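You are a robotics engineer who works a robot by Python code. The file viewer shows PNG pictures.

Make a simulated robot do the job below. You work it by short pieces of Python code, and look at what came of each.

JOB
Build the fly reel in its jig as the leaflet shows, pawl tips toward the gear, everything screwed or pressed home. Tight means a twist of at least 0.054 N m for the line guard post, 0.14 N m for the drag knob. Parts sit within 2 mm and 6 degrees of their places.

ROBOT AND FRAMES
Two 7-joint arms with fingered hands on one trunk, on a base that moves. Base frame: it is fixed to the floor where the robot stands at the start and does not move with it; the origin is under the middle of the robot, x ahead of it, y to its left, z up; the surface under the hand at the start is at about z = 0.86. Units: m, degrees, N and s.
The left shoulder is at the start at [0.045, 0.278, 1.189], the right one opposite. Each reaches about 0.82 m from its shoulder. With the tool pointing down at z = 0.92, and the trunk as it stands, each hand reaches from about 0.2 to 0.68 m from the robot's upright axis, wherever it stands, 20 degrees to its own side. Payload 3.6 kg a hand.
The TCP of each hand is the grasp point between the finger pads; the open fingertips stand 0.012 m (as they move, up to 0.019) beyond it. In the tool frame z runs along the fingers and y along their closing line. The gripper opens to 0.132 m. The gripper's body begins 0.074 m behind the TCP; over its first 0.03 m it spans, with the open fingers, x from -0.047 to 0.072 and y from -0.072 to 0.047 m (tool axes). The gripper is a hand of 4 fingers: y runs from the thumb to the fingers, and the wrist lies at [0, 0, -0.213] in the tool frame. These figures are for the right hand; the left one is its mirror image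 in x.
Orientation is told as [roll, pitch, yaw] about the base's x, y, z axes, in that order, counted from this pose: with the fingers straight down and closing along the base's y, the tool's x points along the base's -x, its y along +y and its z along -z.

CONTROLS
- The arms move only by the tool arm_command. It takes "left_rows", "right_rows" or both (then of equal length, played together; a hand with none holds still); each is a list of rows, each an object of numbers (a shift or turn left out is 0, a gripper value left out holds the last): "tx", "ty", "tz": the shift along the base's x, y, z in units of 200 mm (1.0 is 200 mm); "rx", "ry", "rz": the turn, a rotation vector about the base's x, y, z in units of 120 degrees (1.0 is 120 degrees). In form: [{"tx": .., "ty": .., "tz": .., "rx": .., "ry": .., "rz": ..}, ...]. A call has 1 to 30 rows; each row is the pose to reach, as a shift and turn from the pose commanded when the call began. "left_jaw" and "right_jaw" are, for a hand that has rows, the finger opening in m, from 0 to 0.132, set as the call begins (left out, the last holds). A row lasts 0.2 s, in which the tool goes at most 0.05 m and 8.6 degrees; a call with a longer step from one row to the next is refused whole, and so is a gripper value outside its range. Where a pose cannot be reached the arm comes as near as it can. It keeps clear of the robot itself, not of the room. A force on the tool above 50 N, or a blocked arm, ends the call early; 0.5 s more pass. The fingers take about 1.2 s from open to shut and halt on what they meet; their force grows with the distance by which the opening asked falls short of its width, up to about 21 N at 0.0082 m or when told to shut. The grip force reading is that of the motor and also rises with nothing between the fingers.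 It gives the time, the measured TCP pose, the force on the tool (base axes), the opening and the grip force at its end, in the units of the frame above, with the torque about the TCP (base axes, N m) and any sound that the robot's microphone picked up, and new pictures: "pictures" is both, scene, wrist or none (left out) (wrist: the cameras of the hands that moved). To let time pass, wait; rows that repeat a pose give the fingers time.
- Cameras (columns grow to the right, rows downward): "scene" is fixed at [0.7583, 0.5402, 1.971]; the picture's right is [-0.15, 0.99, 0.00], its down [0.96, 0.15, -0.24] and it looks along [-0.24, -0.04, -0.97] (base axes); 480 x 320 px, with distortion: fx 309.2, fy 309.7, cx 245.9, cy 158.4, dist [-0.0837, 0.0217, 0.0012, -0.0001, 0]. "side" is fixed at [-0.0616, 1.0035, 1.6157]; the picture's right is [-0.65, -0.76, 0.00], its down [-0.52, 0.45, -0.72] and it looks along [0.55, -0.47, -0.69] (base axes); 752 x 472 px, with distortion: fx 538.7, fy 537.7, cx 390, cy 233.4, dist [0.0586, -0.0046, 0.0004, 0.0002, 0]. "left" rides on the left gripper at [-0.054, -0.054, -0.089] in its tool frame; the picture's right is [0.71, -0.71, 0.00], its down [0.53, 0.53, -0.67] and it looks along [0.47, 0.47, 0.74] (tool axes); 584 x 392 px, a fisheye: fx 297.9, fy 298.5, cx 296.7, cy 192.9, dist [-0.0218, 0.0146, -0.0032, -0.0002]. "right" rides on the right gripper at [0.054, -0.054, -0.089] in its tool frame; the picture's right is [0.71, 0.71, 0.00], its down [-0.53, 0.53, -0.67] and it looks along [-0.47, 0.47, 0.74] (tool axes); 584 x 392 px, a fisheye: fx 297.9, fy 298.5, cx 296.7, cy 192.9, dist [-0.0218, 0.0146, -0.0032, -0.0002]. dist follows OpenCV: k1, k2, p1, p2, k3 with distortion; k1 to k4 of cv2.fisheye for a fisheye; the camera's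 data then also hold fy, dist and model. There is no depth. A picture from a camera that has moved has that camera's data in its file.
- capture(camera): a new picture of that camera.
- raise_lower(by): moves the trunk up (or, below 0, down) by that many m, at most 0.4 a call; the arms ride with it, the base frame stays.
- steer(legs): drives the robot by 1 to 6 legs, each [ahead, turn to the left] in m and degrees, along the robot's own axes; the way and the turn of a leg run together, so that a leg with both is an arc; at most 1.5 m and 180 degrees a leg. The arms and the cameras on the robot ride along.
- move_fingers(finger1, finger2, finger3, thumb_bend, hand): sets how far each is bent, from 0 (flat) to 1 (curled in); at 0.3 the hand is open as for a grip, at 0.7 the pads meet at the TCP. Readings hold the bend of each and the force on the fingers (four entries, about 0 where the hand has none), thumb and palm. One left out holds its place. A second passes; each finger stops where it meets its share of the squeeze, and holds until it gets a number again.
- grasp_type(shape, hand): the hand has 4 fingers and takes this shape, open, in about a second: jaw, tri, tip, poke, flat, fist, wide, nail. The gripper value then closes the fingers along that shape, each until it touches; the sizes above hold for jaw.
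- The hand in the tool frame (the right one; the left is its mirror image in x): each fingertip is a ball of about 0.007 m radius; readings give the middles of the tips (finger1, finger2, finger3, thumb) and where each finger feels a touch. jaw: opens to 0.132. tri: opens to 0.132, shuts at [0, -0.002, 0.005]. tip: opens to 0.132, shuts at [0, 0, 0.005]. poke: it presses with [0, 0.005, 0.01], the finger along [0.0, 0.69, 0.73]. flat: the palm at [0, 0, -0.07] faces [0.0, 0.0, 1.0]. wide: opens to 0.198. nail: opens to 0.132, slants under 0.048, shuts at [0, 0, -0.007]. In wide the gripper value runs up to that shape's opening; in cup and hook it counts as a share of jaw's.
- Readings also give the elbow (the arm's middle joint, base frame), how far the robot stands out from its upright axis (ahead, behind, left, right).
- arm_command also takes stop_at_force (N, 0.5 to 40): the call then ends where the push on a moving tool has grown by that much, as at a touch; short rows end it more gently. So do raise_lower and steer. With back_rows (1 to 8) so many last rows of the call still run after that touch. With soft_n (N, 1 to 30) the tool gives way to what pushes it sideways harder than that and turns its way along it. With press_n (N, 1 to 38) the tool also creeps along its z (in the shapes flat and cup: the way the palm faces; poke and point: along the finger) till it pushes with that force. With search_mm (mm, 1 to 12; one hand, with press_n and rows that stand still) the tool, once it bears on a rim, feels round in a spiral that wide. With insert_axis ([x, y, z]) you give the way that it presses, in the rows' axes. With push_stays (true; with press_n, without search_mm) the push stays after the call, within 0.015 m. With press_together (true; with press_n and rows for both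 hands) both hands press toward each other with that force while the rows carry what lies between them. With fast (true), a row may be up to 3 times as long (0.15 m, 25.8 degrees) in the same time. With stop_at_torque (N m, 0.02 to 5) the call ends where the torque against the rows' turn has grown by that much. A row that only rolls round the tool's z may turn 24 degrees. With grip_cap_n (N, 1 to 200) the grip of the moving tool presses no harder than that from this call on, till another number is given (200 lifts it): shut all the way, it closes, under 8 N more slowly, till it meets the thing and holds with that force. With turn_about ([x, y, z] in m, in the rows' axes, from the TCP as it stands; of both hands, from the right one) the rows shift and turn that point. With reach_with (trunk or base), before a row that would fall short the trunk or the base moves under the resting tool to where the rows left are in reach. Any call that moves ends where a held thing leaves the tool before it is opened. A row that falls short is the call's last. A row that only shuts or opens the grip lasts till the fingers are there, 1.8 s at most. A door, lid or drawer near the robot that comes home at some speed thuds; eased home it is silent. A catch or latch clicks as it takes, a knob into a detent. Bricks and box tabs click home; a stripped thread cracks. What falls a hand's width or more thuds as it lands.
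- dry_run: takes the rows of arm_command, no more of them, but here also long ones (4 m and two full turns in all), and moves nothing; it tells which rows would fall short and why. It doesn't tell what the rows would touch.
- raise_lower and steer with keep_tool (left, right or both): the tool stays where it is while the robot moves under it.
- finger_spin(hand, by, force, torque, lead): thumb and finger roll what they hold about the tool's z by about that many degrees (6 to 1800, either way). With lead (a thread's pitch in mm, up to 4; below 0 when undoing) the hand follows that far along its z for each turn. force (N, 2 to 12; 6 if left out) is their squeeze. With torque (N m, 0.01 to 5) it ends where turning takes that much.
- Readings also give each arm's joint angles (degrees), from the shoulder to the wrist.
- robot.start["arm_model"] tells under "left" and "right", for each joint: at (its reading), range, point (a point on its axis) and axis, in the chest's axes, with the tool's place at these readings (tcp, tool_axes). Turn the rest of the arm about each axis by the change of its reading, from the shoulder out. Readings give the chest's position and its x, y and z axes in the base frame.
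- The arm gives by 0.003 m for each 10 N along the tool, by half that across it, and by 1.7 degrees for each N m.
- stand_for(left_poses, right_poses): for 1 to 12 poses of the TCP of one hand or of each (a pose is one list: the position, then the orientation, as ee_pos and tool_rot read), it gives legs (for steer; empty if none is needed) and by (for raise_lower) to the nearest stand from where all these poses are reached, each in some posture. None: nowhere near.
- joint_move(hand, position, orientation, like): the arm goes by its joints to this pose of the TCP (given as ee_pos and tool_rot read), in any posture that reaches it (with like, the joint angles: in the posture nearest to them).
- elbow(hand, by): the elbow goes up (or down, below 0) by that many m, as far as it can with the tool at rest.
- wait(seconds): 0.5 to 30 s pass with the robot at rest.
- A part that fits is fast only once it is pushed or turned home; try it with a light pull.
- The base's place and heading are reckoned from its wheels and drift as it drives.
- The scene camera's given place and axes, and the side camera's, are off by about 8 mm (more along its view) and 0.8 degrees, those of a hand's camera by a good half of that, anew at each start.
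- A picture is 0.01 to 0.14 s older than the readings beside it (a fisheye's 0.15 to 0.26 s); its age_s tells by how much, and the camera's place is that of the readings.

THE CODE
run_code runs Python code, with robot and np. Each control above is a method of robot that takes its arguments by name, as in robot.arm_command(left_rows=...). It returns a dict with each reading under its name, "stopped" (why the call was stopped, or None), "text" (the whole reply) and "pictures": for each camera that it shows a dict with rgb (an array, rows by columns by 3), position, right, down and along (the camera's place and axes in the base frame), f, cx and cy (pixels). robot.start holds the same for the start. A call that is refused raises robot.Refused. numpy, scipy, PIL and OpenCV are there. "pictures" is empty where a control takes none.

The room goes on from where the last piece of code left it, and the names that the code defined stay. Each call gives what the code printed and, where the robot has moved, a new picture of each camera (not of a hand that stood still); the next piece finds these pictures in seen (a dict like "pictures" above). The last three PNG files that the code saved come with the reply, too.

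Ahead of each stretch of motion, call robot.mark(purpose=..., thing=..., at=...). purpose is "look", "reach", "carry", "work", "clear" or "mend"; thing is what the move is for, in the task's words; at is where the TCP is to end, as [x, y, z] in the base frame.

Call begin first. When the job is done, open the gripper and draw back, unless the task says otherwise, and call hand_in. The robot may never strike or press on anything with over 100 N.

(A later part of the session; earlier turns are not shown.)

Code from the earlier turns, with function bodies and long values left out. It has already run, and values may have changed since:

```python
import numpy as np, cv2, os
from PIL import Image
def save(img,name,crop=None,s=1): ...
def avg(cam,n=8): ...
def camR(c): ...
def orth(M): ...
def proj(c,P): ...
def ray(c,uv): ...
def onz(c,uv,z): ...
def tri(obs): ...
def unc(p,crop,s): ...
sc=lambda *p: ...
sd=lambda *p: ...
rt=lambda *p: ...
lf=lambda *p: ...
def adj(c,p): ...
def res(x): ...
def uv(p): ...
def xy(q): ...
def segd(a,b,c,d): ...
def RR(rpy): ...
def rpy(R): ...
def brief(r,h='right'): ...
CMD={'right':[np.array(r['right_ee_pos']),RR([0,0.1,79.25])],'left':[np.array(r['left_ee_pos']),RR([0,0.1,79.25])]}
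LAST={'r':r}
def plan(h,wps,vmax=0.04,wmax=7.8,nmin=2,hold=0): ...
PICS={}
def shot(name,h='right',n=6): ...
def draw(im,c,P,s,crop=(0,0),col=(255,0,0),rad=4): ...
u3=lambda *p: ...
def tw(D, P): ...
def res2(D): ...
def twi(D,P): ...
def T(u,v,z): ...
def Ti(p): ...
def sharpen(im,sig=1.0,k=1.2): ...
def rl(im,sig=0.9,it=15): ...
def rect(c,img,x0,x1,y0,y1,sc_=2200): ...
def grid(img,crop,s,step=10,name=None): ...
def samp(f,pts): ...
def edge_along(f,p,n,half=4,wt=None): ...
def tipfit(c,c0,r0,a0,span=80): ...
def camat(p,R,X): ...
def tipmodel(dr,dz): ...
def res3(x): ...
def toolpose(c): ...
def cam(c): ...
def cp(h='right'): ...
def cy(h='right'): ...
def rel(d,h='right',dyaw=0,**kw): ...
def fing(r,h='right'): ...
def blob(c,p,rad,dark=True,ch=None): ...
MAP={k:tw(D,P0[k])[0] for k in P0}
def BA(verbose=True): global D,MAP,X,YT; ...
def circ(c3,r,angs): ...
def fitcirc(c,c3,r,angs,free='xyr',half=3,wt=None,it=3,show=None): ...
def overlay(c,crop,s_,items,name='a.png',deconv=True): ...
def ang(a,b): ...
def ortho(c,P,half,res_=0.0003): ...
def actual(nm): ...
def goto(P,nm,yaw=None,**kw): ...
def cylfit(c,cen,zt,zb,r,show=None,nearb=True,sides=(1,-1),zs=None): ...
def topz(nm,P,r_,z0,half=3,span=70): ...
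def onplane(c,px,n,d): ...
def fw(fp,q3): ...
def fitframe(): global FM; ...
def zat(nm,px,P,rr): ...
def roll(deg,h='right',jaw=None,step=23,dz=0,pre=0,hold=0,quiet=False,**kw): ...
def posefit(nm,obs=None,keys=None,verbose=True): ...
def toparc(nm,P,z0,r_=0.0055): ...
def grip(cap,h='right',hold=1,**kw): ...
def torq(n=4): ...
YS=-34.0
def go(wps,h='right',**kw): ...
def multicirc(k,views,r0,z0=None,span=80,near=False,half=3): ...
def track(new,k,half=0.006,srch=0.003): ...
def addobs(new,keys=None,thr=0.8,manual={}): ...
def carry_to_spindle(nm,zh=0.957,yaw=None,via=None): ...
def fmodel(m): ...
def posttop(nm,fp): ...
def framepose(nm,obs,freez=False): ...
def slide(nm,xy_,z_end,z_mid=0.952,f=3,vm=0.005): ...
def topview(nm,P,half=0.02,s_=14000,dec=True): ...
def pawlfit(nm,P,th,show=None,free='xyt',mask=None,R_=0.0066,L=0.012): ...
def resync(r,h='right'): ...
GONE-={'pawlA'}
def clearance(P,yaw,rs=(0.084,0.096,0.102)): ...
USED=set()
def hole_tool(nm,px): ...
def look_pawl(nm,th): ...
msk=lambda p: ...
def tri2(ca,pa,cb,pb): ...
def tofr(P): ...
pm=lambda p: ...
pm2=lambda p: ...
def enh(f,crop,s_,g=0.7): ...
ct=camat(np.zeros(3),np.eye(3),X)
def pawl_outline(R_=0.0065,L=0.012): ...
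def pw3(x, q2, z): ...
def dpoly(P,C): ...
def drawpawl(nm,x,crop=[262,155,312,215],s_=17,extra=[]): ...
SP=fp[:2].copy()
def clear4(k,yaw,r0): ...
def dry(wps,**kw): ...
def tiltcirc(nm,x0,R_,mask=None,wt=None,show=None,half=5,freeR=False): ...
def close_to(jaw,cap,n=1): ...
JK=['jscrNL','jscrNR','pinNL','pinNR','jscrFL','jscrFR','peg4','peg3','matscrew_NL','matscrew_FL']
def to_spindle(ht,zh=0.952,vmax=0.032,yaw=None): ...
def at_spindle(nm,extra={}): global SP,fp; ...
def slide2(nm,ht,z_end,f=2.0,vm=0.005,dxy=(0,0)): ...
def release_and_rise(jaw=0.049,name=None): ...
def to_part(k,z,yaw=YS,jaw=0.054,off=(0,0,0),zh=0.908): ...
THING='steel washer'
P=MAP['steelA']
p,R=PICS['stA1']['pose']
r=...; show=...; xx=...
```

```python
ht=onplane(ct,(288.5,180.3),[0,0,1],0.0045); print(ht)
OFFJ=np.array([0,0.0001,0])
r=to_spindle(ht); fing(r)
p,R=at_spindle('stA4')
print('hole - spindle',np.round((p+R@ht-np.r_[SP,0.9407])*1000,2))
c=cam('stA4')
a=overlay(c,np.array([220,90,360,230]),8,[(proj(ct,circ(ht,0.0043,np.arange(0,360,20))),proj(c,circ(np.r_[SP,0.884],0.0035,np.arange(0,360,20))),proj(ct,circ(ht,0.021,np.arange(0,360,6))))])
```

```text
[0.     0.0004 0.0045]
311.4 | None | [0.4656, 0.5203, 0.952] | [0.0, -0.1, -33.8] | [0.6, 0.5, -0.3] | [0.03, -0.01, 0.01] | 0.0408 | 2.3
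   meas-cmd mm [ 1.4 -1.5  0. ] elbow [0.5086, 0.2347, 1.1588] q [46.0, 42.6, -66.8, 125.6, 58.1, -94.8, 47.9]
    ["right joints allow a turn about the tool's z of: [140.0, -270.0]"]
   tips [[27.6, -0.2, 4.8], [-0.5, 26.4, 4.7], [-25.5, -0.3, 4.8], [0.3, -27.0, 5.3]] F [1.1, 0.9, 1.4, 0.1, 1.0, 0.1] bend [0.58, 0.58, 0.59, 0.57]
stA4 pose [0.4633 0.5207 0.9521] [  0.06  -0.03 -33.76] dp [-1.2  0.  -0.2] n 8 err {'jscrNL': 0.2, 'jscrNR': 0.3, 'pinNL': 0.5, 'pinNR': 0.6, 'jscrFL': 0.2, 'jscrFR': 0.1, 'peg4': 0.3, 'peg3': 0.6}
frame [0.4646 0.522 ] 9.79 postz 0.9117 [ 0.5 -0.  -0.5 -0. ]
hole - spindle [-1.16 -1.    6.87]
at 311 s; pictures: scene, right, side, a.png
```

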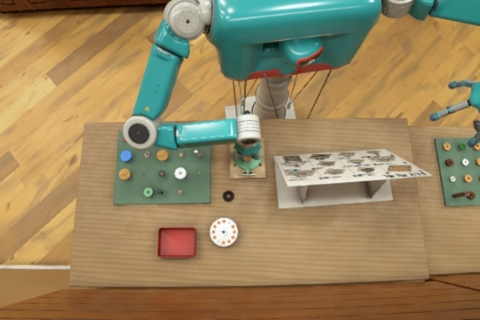

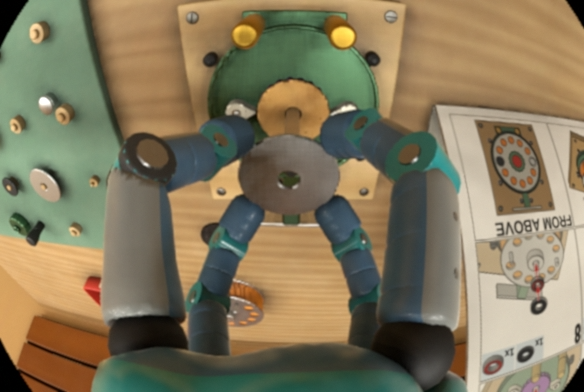

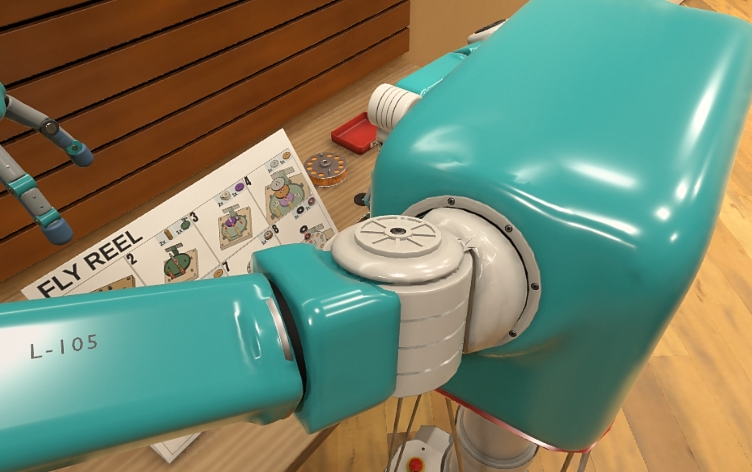

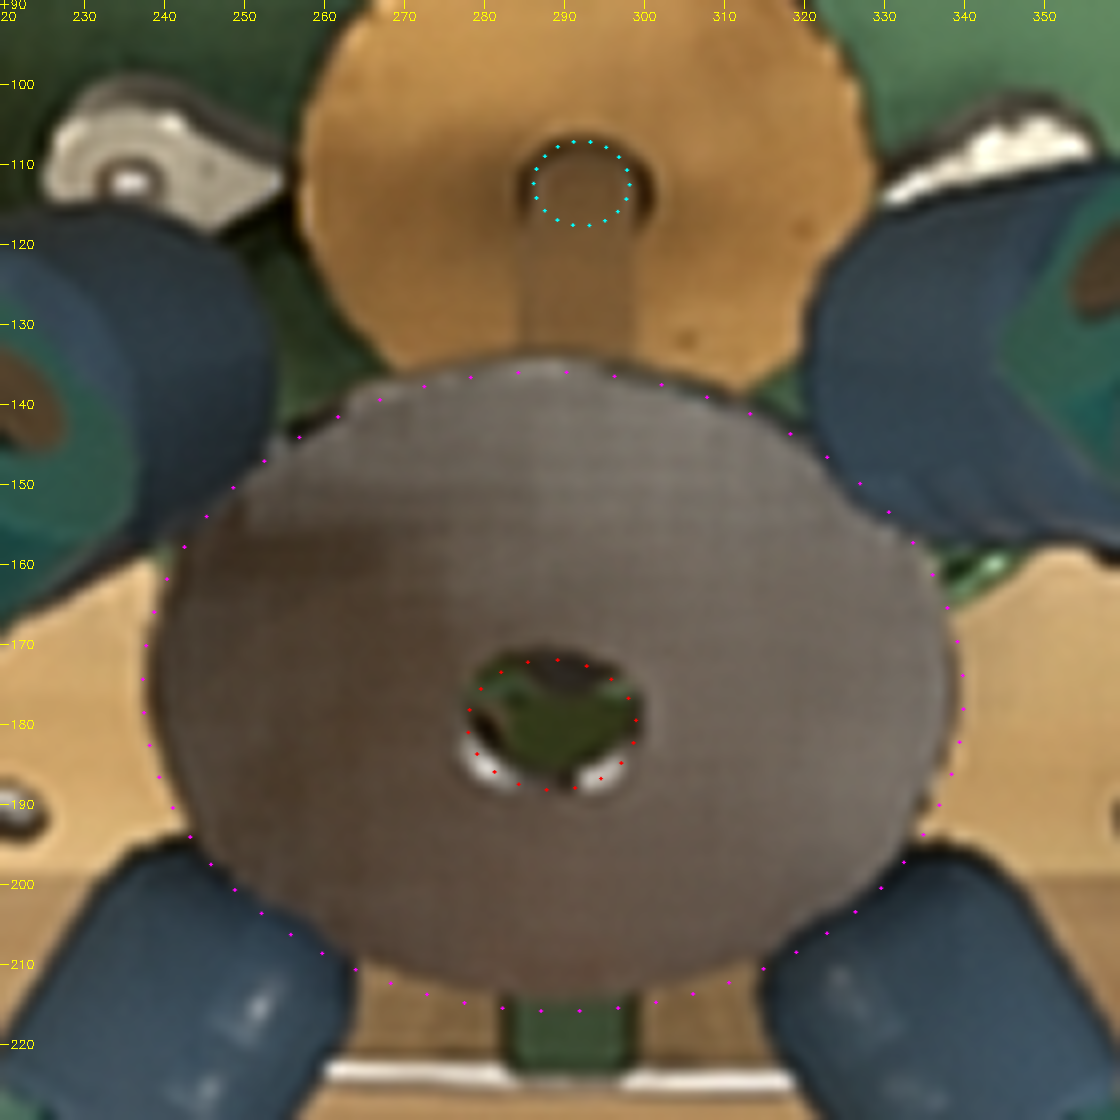

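```python
ht=onplane(ct,(288.5,179.8),[0,0,1],0.0049)
r=slide2('stA4',ht,0.892,f=3.5,dxy=(-0.0001,-0.0003)); fing(r)
p,R=at_spindle('stA5')
a=overlay(cam('stA5'),np.array([170,90,410,270]),6,[])
```

```text
correction [0.99 0.7  0.  ]
313.3 | stopped in row 8 (right hand): the held thing left the tool; the commanded pose is now the measured one | [0.4664, 0.5229, 0.9264] | [0.0, -0.1, -33.8] | [0.3, 0.5, -0.4] | [0.0, 0.0, -0.02] | 0.038 | 0.0
   meas-cmd mm [ 1.2  0.4 34.5] elbow [0.5037, 0.2338, 1.1497] q [44.2, 41.5, -68.8, 122.1, 55.0, -92.1, 45.9]
    ["right joints allow a turn about the tool's z of: [150.0, -270.0]", 'stopped in row 8 (right hand): the held thing left the tool; the commanded pose is now the measured one']
   tips [[26.9, 0.8, 5.5], [-0.5, 26.4, 4.7], [-26.9, 0.8, 4.4], [-0.2, -25.7, 5.4]] F [0.2, 0.1, 0.0, 0.0, 0.1, 0.0] bend [0.58, 0.58, 0.58, 0.58]
stA5 pose [0.4657 0.5226 0.9263] [  0.02  -0.04 -33.74] dp [-0.4 -0.4 -0.2] n 8 err {'jscrNL': 0.2, 'jscrNR': 0.4, 'pinNL': 0.7, 'pinNR': 0.6, 'jscrFL': 0.6, 'jscrFR': 0.4, 'peg4': 0.4, 'peg3': 0.5}
frame [0.4646 0.5221] 9.77 postz 0.9117 [ 0.6 -0.  -0.6 -0. ]
at 313 s; pictures: scene, right, side, a.png
```

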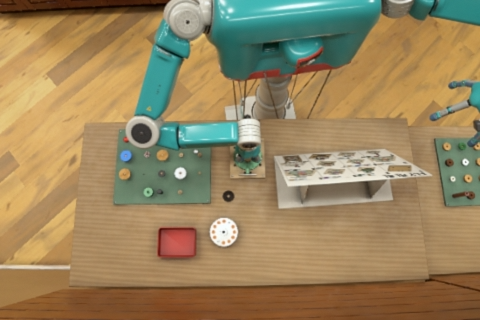

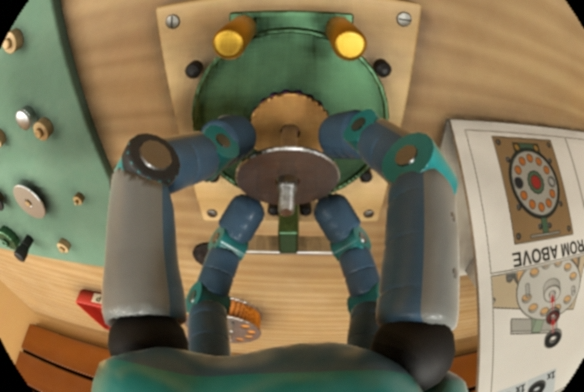

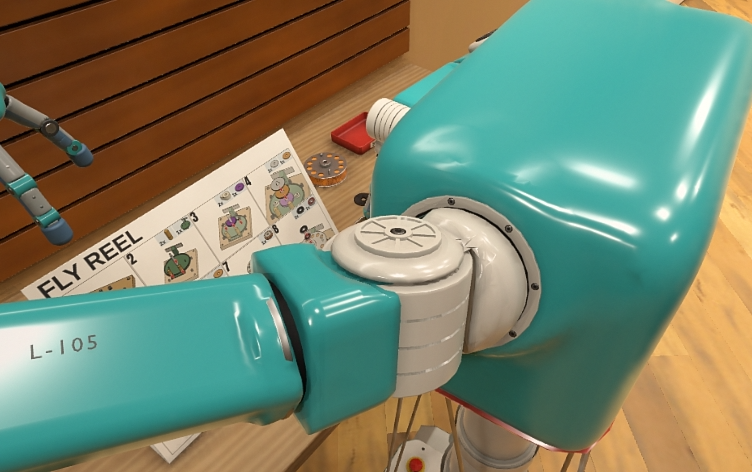

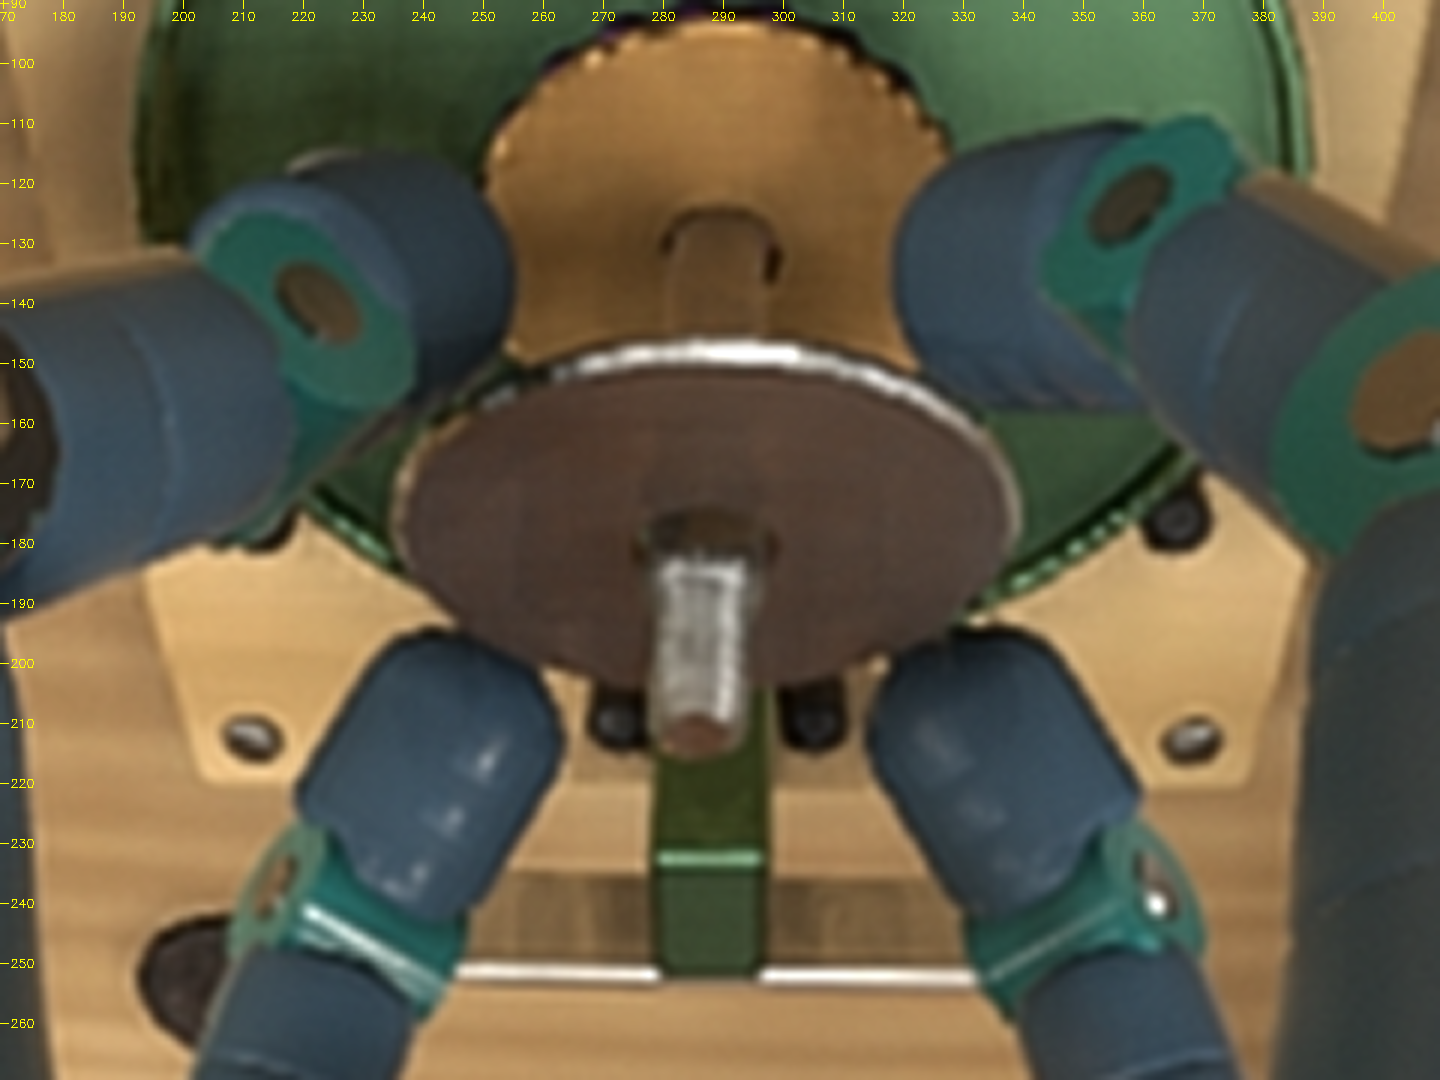

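```python
c0=np.array([0.4652,0.5226,0.9263]); CMD['right']=[c0,RR([0,0,YS])]; CMD['rightyaw']=YS
r=go([(c0+[-0.0008,-0.0003,-0.004],YS),(c0+[-0.0008,-0.0003,0.8965-0.9263],YS)],vmax=0.005,stop_at_force=3.5); fing(r)
q=shot('stA6',n=4)
release_and_rise(jaw=0.052,name='stA7')
p,R=at_spindle('stA7')
Image.fromarray(np.hstack([enh(PICS[k]['f32'],[190,100,390,260],4,1.0) for k in ['stA6','stA7']])).save('a.png')
```

```text
315.4 | None | [0.466, 0.5229, 0.8978] | [0.0, -0.1, -33.8] | [-0.6, 0.3, -0.2] | [-0.01, 0.01, 0.02] | 0.0382 | 0.1
   meas-cmd mm [1.6 0.6 1.3] elbow [0.495, 0.2334, 1.1351] q [42.0, 40.5, -71.0, 118.4, 51.4, -88.8, 44.1]
    ["right joints allow a turn about the tool's z of: [160.0, -270.0]"]
   tips [[26.9, 0.8, 5.5], [-0.5, 26.4, 4.7], [-26.9, 0.8, 4.4], [0.0, -26.4, 6.0]] F [0.2, 0.1, 0.1, 0.0, 0.1, 0.0] bend [0.58, 0.58, 0.58, 0.58]
316.4 | None | [0.4661, 0.5229, 0.8979] | [0.0, -0.1, -33.8] | [0.2, 1.2, -0.1] | [0.02, -0.03, 0.01] | 0.0502 | 0.1
   tips [[31.8, 0.5, 5.2], [-0.1, 32.8, 5.2], [-31.8, -0.3, 4.4], [-0.2, -32.0, 6.4]] F [0.1, 0.0, 0.0, 0.0, 0.1, 0.0] bend [0.54, 0.54, 0.54, 0.55]
stA7 pose [0.4654 0.5225 0.8963] [  0.01  -0.15 -33.78] dp [ 0.  -0.5 -1.3] n 6 err {'jscrNL': 0.3, 'jscrNR': 0.9, 'pinNL': 0.6, 'pinNR': 0.7, 'peg4': 0.3, 'peg3': 0.3}
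at 316 s; pictures: scene, right, side, a.png
```

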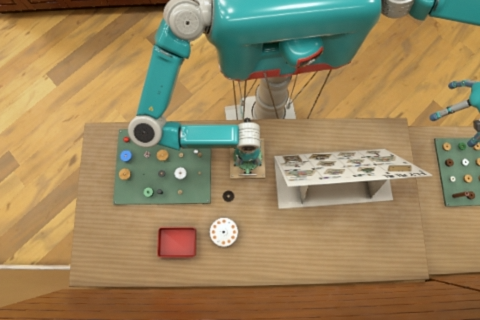

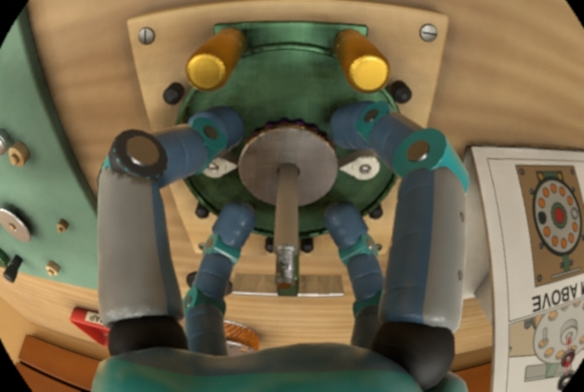

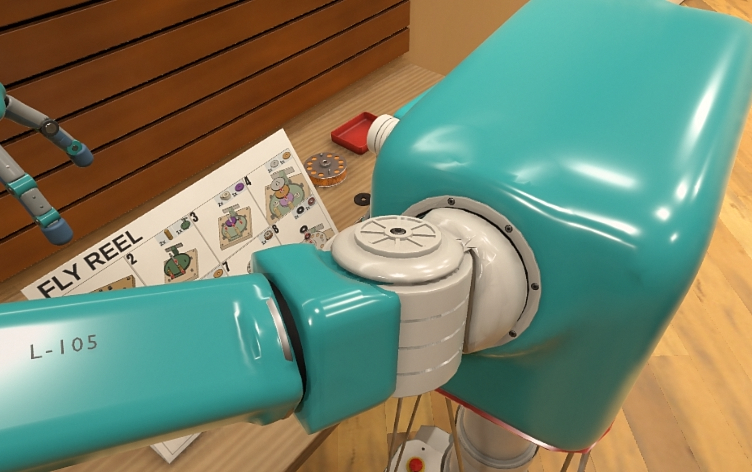

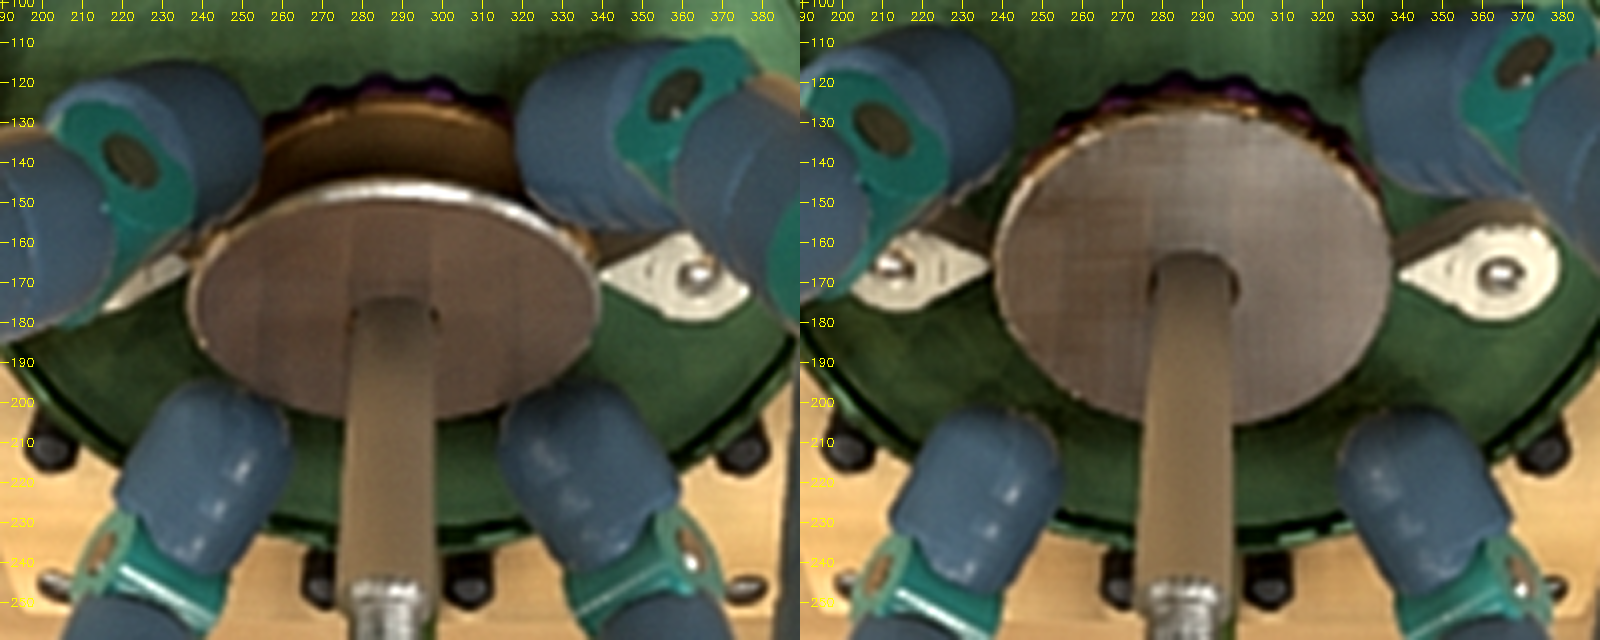

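```python
USED.add('steelA'); THING='cork washer'
P=MAP['corkB']; robot.mark(purpose='reach',thing=THING,at=[float(P[0]),float(P[1]),0.8845])
r=to_part('corkB',0.8838,off=np.array([0.0003,-0.0003,0])); fing(r)
WC=np.array([-1,0,1.])
def look_disc(nm,wt,R_=0.021,z0=0.0045,pose=True,half=5,pic=True):
    q=shot(nm,n=6); show=[]
    if pose: posefit(nm,verbose=False)
    xx=tiltcirc(nm,[0,0,z0,0,0],R_,wt=wt,half=half,show=show); p,R=PICS[nm].get('pose') or toolpose(q); print(' tool',p,'disc',p+R@xx[:3])
    if pic: overlay(cam(nm),np.array([220,120,360,240]),7,show)
    return xx
xx=look_disc('ckB1',WC)
```

```text
320.3 | None | [0.5157, 0.2147, 0.8852] | [0.0, -0.1, -33.8] | [0.1, -0.1, 1.6] | [0.01, 0.01, 0.02] | 0.0517 | 0.1
   meas-cmd mm [ 0.8 -0.2  1.4] elbow [0.3861, 0.0386, 1.2909] q [17.4, 89.6, -61.5, 118.5, 64.7, -51.3, 4.8]
    ["right joints allow a turn about the tool's z of: [170.0, -180.0]"]
   tips [[32.5, -0.6, 6.0], [0.4, 33.7, 5.1], [-33.6, 0.5, 5.9], [-0.3, -33.0, 6.1]] F [0.0, 0.1, 0.1, 0.1, 0.1, 0.1] bend [0.54, 0.54, 0.54, 0.54]
 disc centre [ 0.78 -0.25  5.51] tilt [-0.9 -0.9] res 0.15
 tool [0.5152 0.2148 0.8854] disc [0.5144 0.215  0.8799]
at 320 s; pictures: scene, right, side, a.png
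```

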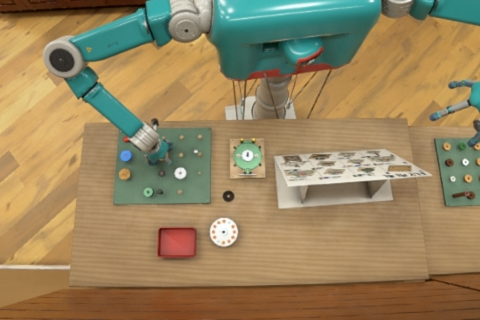

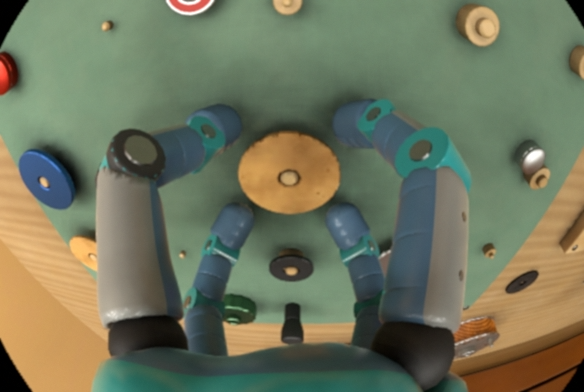

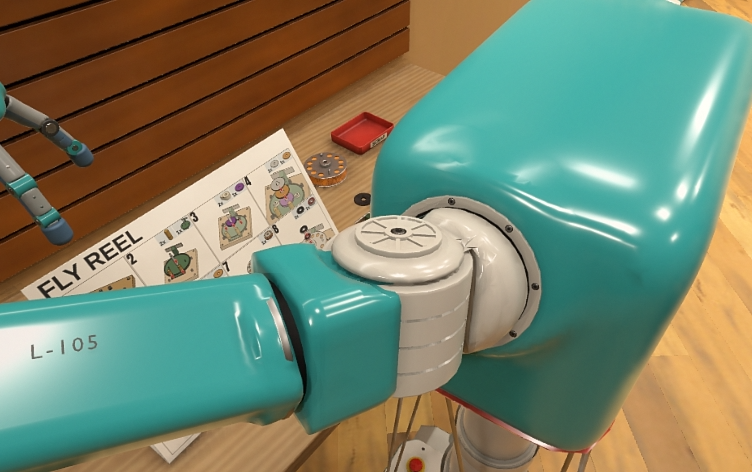

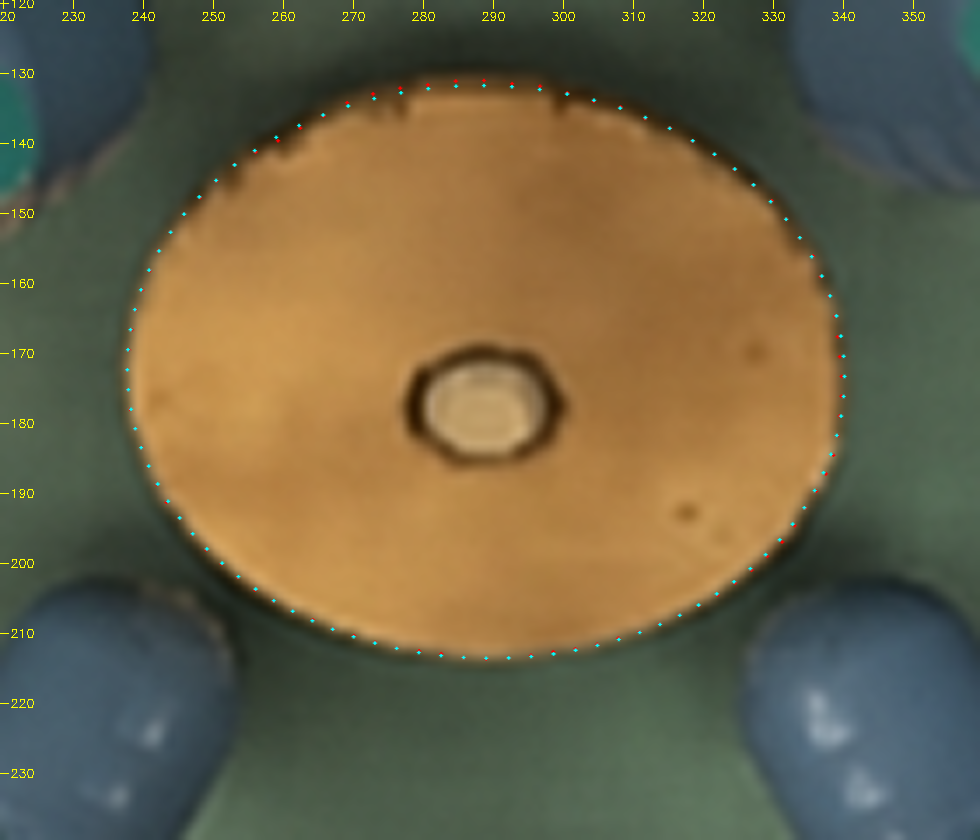

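```python
def grip_disc(nm,xx,wt,zt=0.0042,jaw=0.0392,cap=2.0,R_=0.021):
    d=RR([0,0,cy()])@(xx[:3]-[0.0001,0,zt])
    r=go([(cp()+d,cy())],vmax=0.003,hold=3,jaw=jaw,grip_cap_n=cap); fing(r); print('   touch',r.get('right_touch'))
    x=look_disc(nm,wt,R_=R_,z0=zt,pose=False,half=4)
    ok=min(np.array(r['right_finger forces'])[[0,1,2,4]])>0.3 and abs(x[3:5]).max()<0.06 and abs(x[2]-zt)<0.0011
    print('ok',ok); return x,ok
def to_spindle(ht,zh=0.951,vmax=0.032,yaw=None,ztop=0.968,lift=True):
    yaw=YS if yaw is None else yaw
    y0=cy()
    if lift: go([(cp()+[0,0,0.012],y0)],vmax=0.007,quiet=True)
    p0=cp(); e=np.r_[SP-(RR([0,0,yaw])@ht)[:2],zh]+OFFJ
    d=e-p0; L=np.linalg.norm(d[:2]); m1=p0+d*0.35; m1[2]=0.95; m2=e-d/L*0.05; m2[2]=ztop+0.004
    m1[0]=max(m1[0],0.475 if m1[1]>0.2 else m1[0]); m2[0]=max(m2[0],0.468)
    w=[(m1,y0+(yaw-y0)*0.35),(m2,y0+(yaw-y0)*0.85),(np.r_[e[:2],ztop]-d/L*0.003*[1,1,0],yaw),(np.r_[e[:2],zh+0.008],yaw),(e,yaw)]
    return go(w,vmax=vmax,hold=2)
def check_spindle(nm,ht,R_=0.021,rh=0.0043,zs=0.884):
    p,R=at_spindle(nm); print('hole - spindle',np.round((p+R@ht-np.r_[SP,0.9407])*1000,2),'actual-cmd',np.round((p-cp())*1000,2)); c=cam(nm)
    overlay(c,np.array([220,90,360,230]),7,[(proj(ct,circ(ht,rh,np.arange(0,360,20))),proj(c,circ(np.r_[SP,zs],0.0035,np.arange(0,360,20))),proj(ct,circ(ht,R_,np.arange(0,360,6))))])
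xx,ok=grip_disc('ckB2',xx,WC)
if ok:
    GONE.add('corkB'); robot.mark(purpose='carry',thing=THING,at=[float(SP[0]),float(SP[1]),0.893])
    ht=xx[:3]; OFFJ=np.array([-0.0003,-0.0003,0]); r=to_spindle(ht); fing(r); check_spindle('ckB3',ht,zs=0.8855)
```

```text
322.2 | None | [0.5157, 0.216, 0.8841] | [0.0, -0.1, -33.8] | [-0.5, 0.5, 0.1] | [0.0, 0.01, -0.02] | 0.0399 | 1.0
   meas-cmd mm [1.5 0.9 1.6] elbow [0.386, 0.0367, 1.2873] q [17.3, 89.3, -61.6, 118.3, 64.4, -51.3, 4.9]
    ["right joints allow a turn about the tool's z of: [170.0, -180.0]"]
   tips [[26.9, -0.3, 4.7], [-0.2, 26.4, 5.0], [-25.7, -0.2, 4.5], [-0.1, -25.5, 5.0]] F [1.1, 0.7, 0.8, 0.1, 0.9, 0.0] bend [0.58, 0.58, 0.58, 0.58]
   touch [[0.0214, 0.0015, 0.0045], [0.0006, 0.0218, 0.0058], [-0.0205, -0.0009, 0.0053], [-0.0015, -0.0208, 0.0041]]
 disc centre [-0.2   0.48  3.85] tilt [-0.7 -0.7] res 0.14
 tool [0.5152 0.2152 0.8839] disc [0.5156 0.2155 0.88  ]
ok True
326.4 | None | [0.4666, 0.5215, 0.9505] | [0.0, -0.1, -33.8] | [0.5, 0.2, 0.2] | [0.01, 0.03, 0.01] | 0.0392 | 1.4
   meas-cmd mm [ 2.7  0.  -0.5] elbow [0.5088, 0.2378, 1.1573] q [45.6, 42.4, -66.1, 125.2, 58.1, -95.2, 47.2]
    ["right joints allow a turn about the tool's z of: [140.0, -270.0]"]
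   tips [[26.5, 0.6, 6.3], [-0.2, 26.4, 5.0], [-25.7, -0.2, 4.5], [-0.1, -25.5, 5.0]] F [1.5, 1.1, 1.3, 0.1, 1.2, 0.0] bend [0.58, 0.58, 0.58, 0.58]
ckB3 pose [0.465  0.5215 0.951 ] [  0.02  -0.06 -33.77] dp [-0.5  0.   0.1] n 8 err {'jscrNL': 0.2, 'jscrNR': 0.2, 'pinNL': 0.4, 'pinNR': 0.5, 'jscrFL': 0.2, 'jscrFR': 0.2, 'peg4': 0.4, 'peg3': 0.5}
frame [0.4646 0.522 ] 9.75 postz 0.9117 [ 0.4 -0.  -0.4 -0. ]
hole - spindle [ 0.8  -0.27  6.45] actual-cmd [ 1.09  0.02 -0.01]
at 326 s; pictures: scene, right, side, a.png
```

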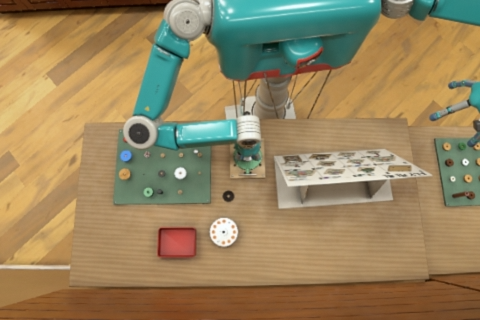

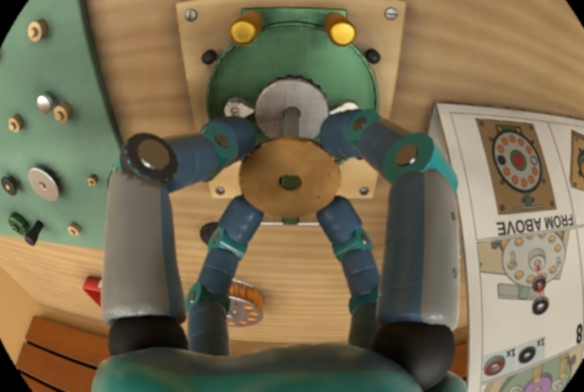

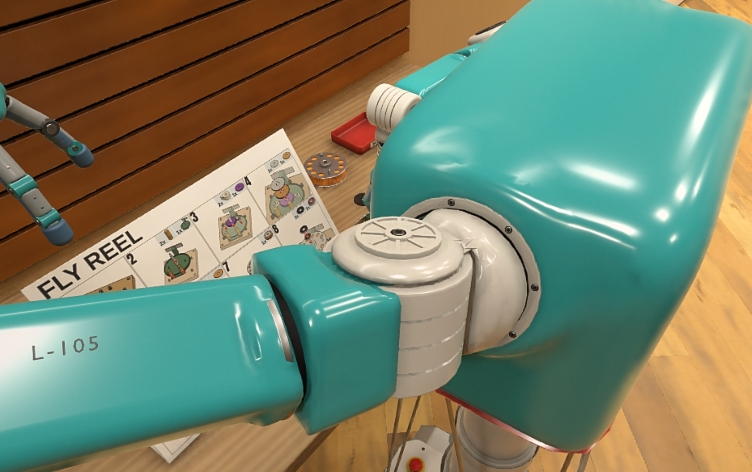

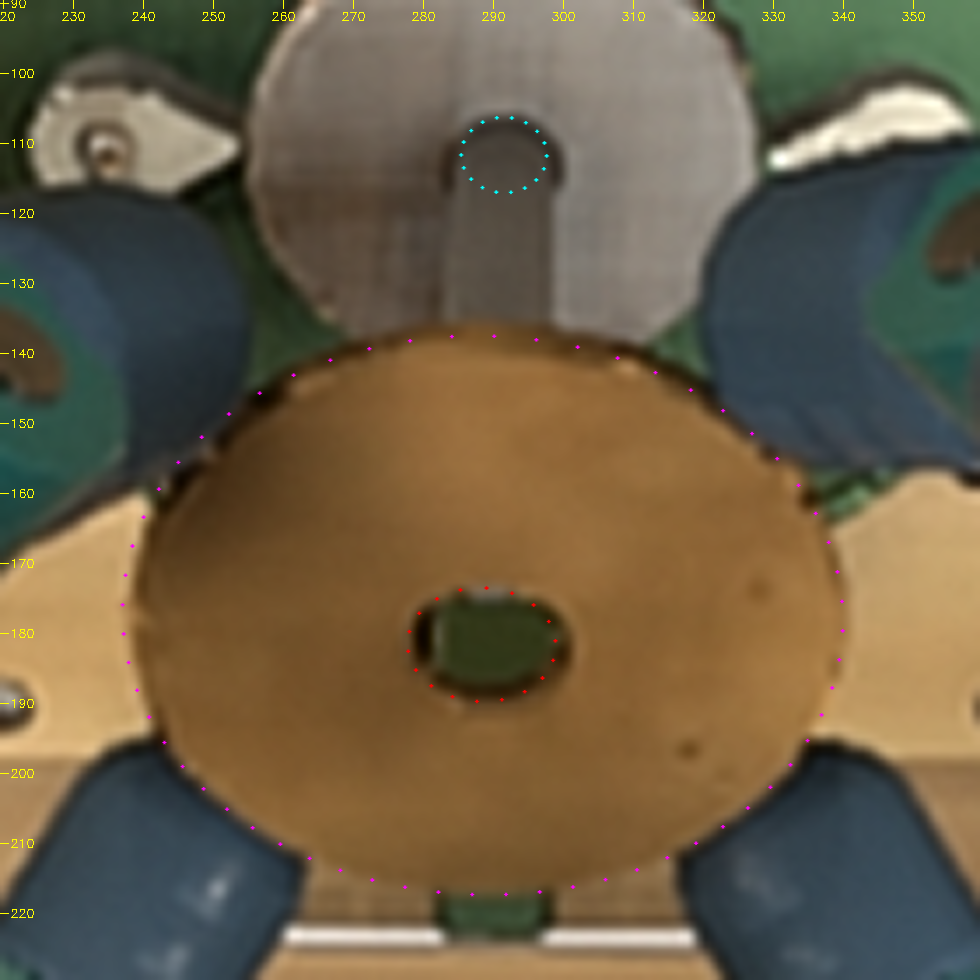

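```python
def slide3(nm,ht,z_end,zmid=0.9395,f=3.5,hz=0.0):
    "over the thread, look, then down the spindle"
    p,R=PICS[nm]['pose']; o=p-cp(); o=0.5*o+0.5*np.array([0.0005,0.0003,0.0003]); R=RR([0,0,cy()])
    tg=np.r_[SP-(R@ht)[:2],zmid]-o
    r=go([(tg+[0,0,0.007],cy()),(tg,cy())],vmax=0.004,stop_at_force=f,hold=1,quiet=True)
    if r['stopped']: print(r['stopped']); return r
    p,R=at_spindle(nm+'m'); d=(np.r_[SP,0]-(p+R@ht))*[1,1,0]+[0,-0.0002,0]; print(' off at the thread',np.round(-d*1000,2),'actual-cmd',np.round((p-cp())*1000,2))
    if np.linalg.norm(d)<0.0003: d*=0
    c0=cp(); r=go([(c0+d+[0,0,-0.002],cy()),(c0+d+[0,0,-0.008],cy()),(c0+d+[-0.0003,-0.0002,z_end-p[2]-0.0003],cy())],vmax=0.005,stop_at_force=f,hold=1); fing(r)
    return r
ht=onplane(ct,(289.6,181.9),[0,0,1],0.0038); print(ht)
r=slide3('ckB3',ht,0.8855+0.0058+0.0012)
if not r['stopped']:
    shot('ckB4',n=3); release_and_rise(jaw=0.054,name='ckB5'); p,R=at_spindle('ckB5')
    Image.fromarray(np.hstack([enh(PICS[k]['f32'],[215,115,365,245],4,1.0) for k in ['ckB3m','ckB4','ckB5']])).save('a.png')
```

```text
[0.0002 0.0009 0.0038]
ckB3m pose [0.4639 0.5211 0.9405] [ -0.02  -0.04 -33.79] dp [-0.6 -0.5  0.9] n 8 err {'jscrNL': 0.1, 'jscrNR': 0.3, 'pinNL': 0.7, 'pinNR': 0.5, 'jscrFL': 0.3, 'jscrFR': 0.2, 'peg4': 0.3, 'peg3': 0.6}
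frame [0.4646 0.5221] 9.81 postz 0.9117 [ 0.4 -0.  -0.4 -0. ]
 off at the thread [-0.31 -0.03 -0.  ] actual-cmd [ 0.47 -0.02  1.17]
330.8 | stopped in row 12 (right hand): the force on the tool changed by as much as was asked; the commanded pose now lies on the row's line, as far along as the tool got | [0.4654, 0.5212, 0.891] | [0.0, 0.0, -33.8] | [-1.6, -0.3, 2.1] | [0.02, 0.02, 0.01] | 0.039 | 0.4
   meas-cmd mm [ 1.9  0.3 -0. ] elbow [0.491, 0.2327, 1.1287] q [41.1, 40.4, -70.7, 118.1, 50.7, -88.7, 43.5]
    ["right joints allow a turn about the tool's z of: [160.0, -270.0]", "stopped in row 12 (right hand): the force on the tool changed by as much as was asked; the commanded pose now lies on the row's line, as far along as the tool got"]
   tips [[26.5, -0.7, 5.7], [-0.2, 26.4, 5.0], [-27.3, 0.5, 5.1], [-0.5, -25.2, 4.9]] F [2.5, 0.5, 0.7, 0.0, 0.1, 0.0] bend [0.58, 0.58, 0.58, 0.59]
at 331 s; pictures: scene, right, side
```

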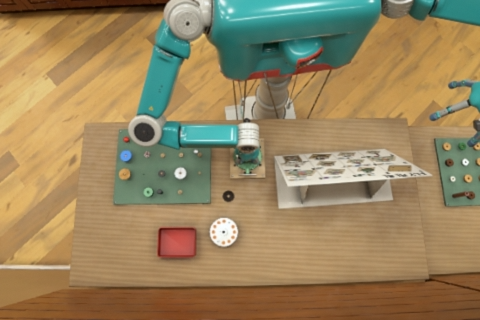

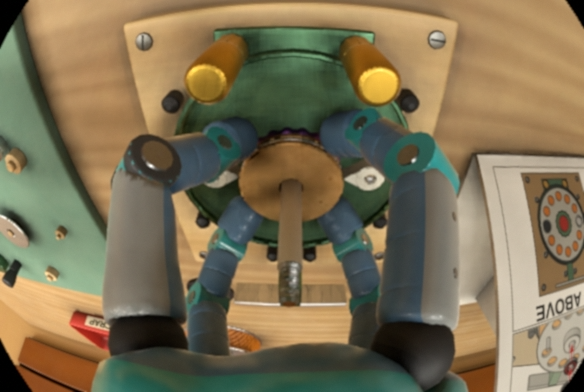

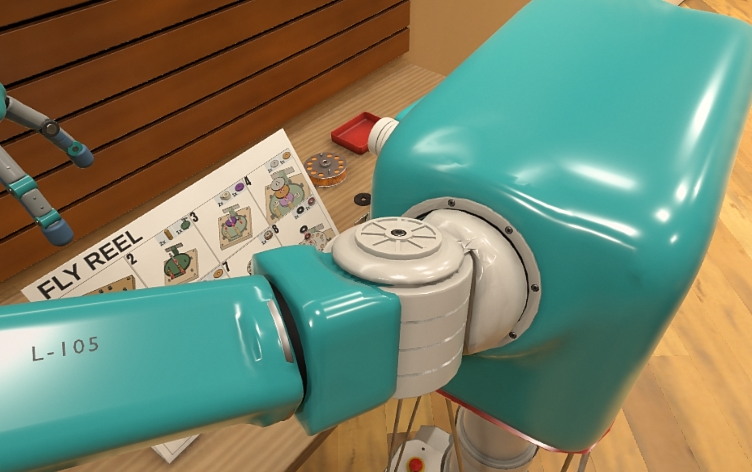

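```python
print(r.get('right_touch'))
shot('ckB4',n=3); release_and_rise(jaw=0.055,name='ckB5'); p,R=at_spindle('ckB5'); USED.add('corkB')
xx=tiltcirc('ckB5',[0,0,0.003,0,0],0.021,wt=np.array([-1,0,0.5]),half=3); print('cork',p+R@xx[:3])
Image.fromarray(np.hstack([enh(PICS[k]['f32'],[190,100,390,250],4,0.8) for k in ['ckB4','ckB5']])).save('a.png')
```

```text
[[0.0239, 0.0005, 0.0077], [-0.0002, 0.0219, 0.0049], [-0.0205, 0.0006, 0.0041], None]
331.9 | None | [0.4652, 0.52, 0.8909] | [0.0, -0.1, -33.8] | [0.8, 0.8, 2.1] | [0.04, 0.01, 0.0] | 0.0557 | 0.0
   tips [[34.7, -0.5, 5.0], [-0.2, 34.2, 4.9], [-33.7, 0.0, 4.6], [0.1, -35.0, 4.6]] F [0.8, 0.0, 0.1, 0.0, 0.1, 0.0] bend [0.53, 0.54, 0.54, 0.53]
ckB5 pose [0.4654 0.5207 0.8903] [ -0.06  -0.12 -33.77] dp [ 0.4 -0.2 -0.4] n 6 err {'jscrNL': 0.5, 'jscrNR': 0.9, 'pinNL': 0.9, 'pinNR': 1.0, 'peg4': 0.3, 'peg3': 0.2}
 disc centre [1.22 0.56 0.44] tilt [0.  0.6] res 0.18
cork [0.4647 0.5219 0.8898]
at 332 s; pictures: scene, right, side, a.png
```

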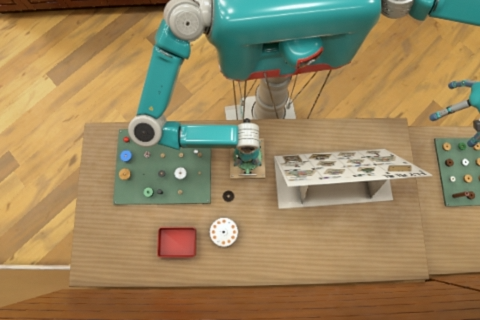

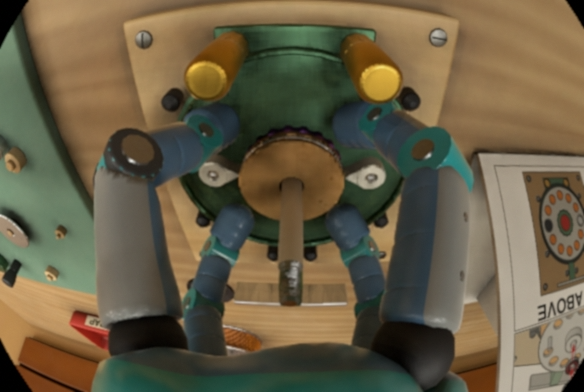

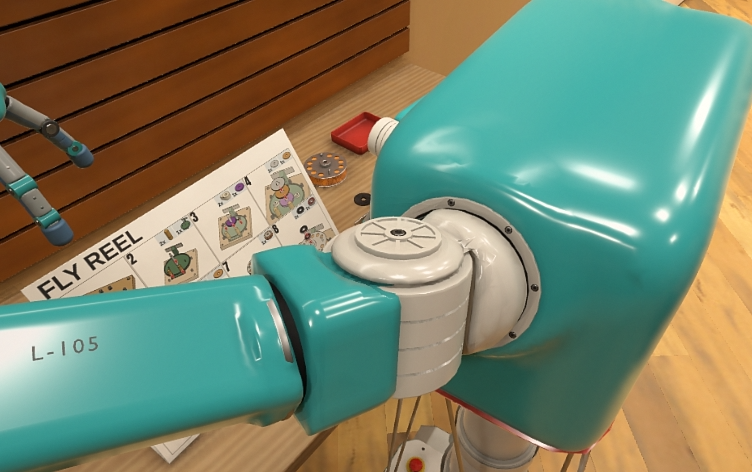

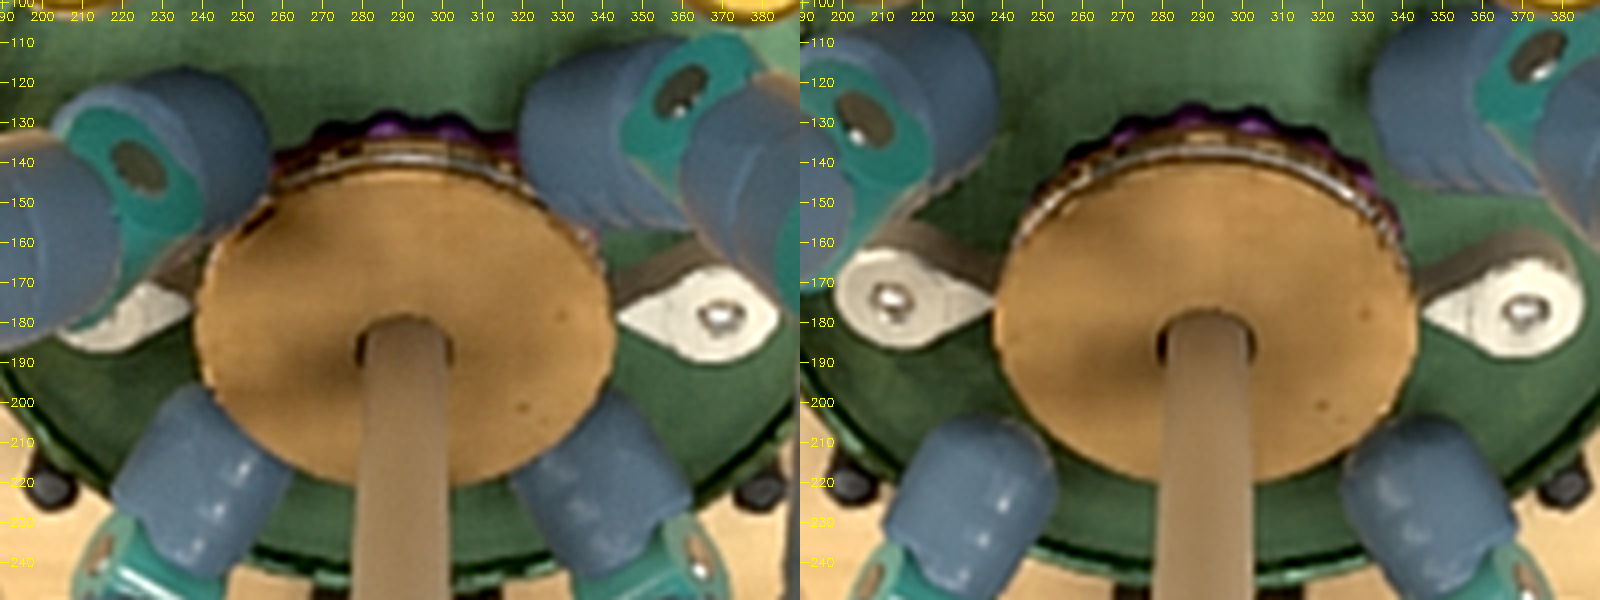

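```python
THING='steel washer'; WS=np.array([-1,0,-1.])
P=MAP['steelB']; robot.mark(purpose='reach',thing=THING,at=[float(P[0]),float(P[1]),0.884])
r=to_part('steelB',0.8826,off=np.array([-0.0002,0.0,0]),jaw=0.055); fing(r)
xx=look_disc('stB1',None)
```

```text
335.8 | None | [0.5672, 0.2951, 0.8835] | [0.0, -0.1, -33.8] | [0.1, 0.5, 1.4] | [0.04, -0.03, 0.02] | 0.0553 | 0.1
   meas-cmd mm [-1.1  0.3  0.9] elbow [0.4273, 0.0787, 1.2286] q [27.1, 74.9, -59.1, 111.7, 64.6, -65.3, 7.5]
    ["right joints allow a turn about the tool's z of: [250.0, -180.0]"]
   tips [[34.7, -0.5, 5.0], [-0.2, 34.2, 4.9], [-33.7, 0.0, 4.6], [0.1, -35.0, 4.6]] F [1.1, 0.1, 0.6, 0.0, 0.0, 0.1] bend [0.53, 0.54, 0.54, 0.53]
 disc centre [-0.92  0.57  4.05] tilt [-0.3 -0.3] res 0.13
 tool [0.5674 0.295  0.8826] disc [0.5685 0.295  0.8785]
at 336 s; pictures: scene, right, side, a.png
```

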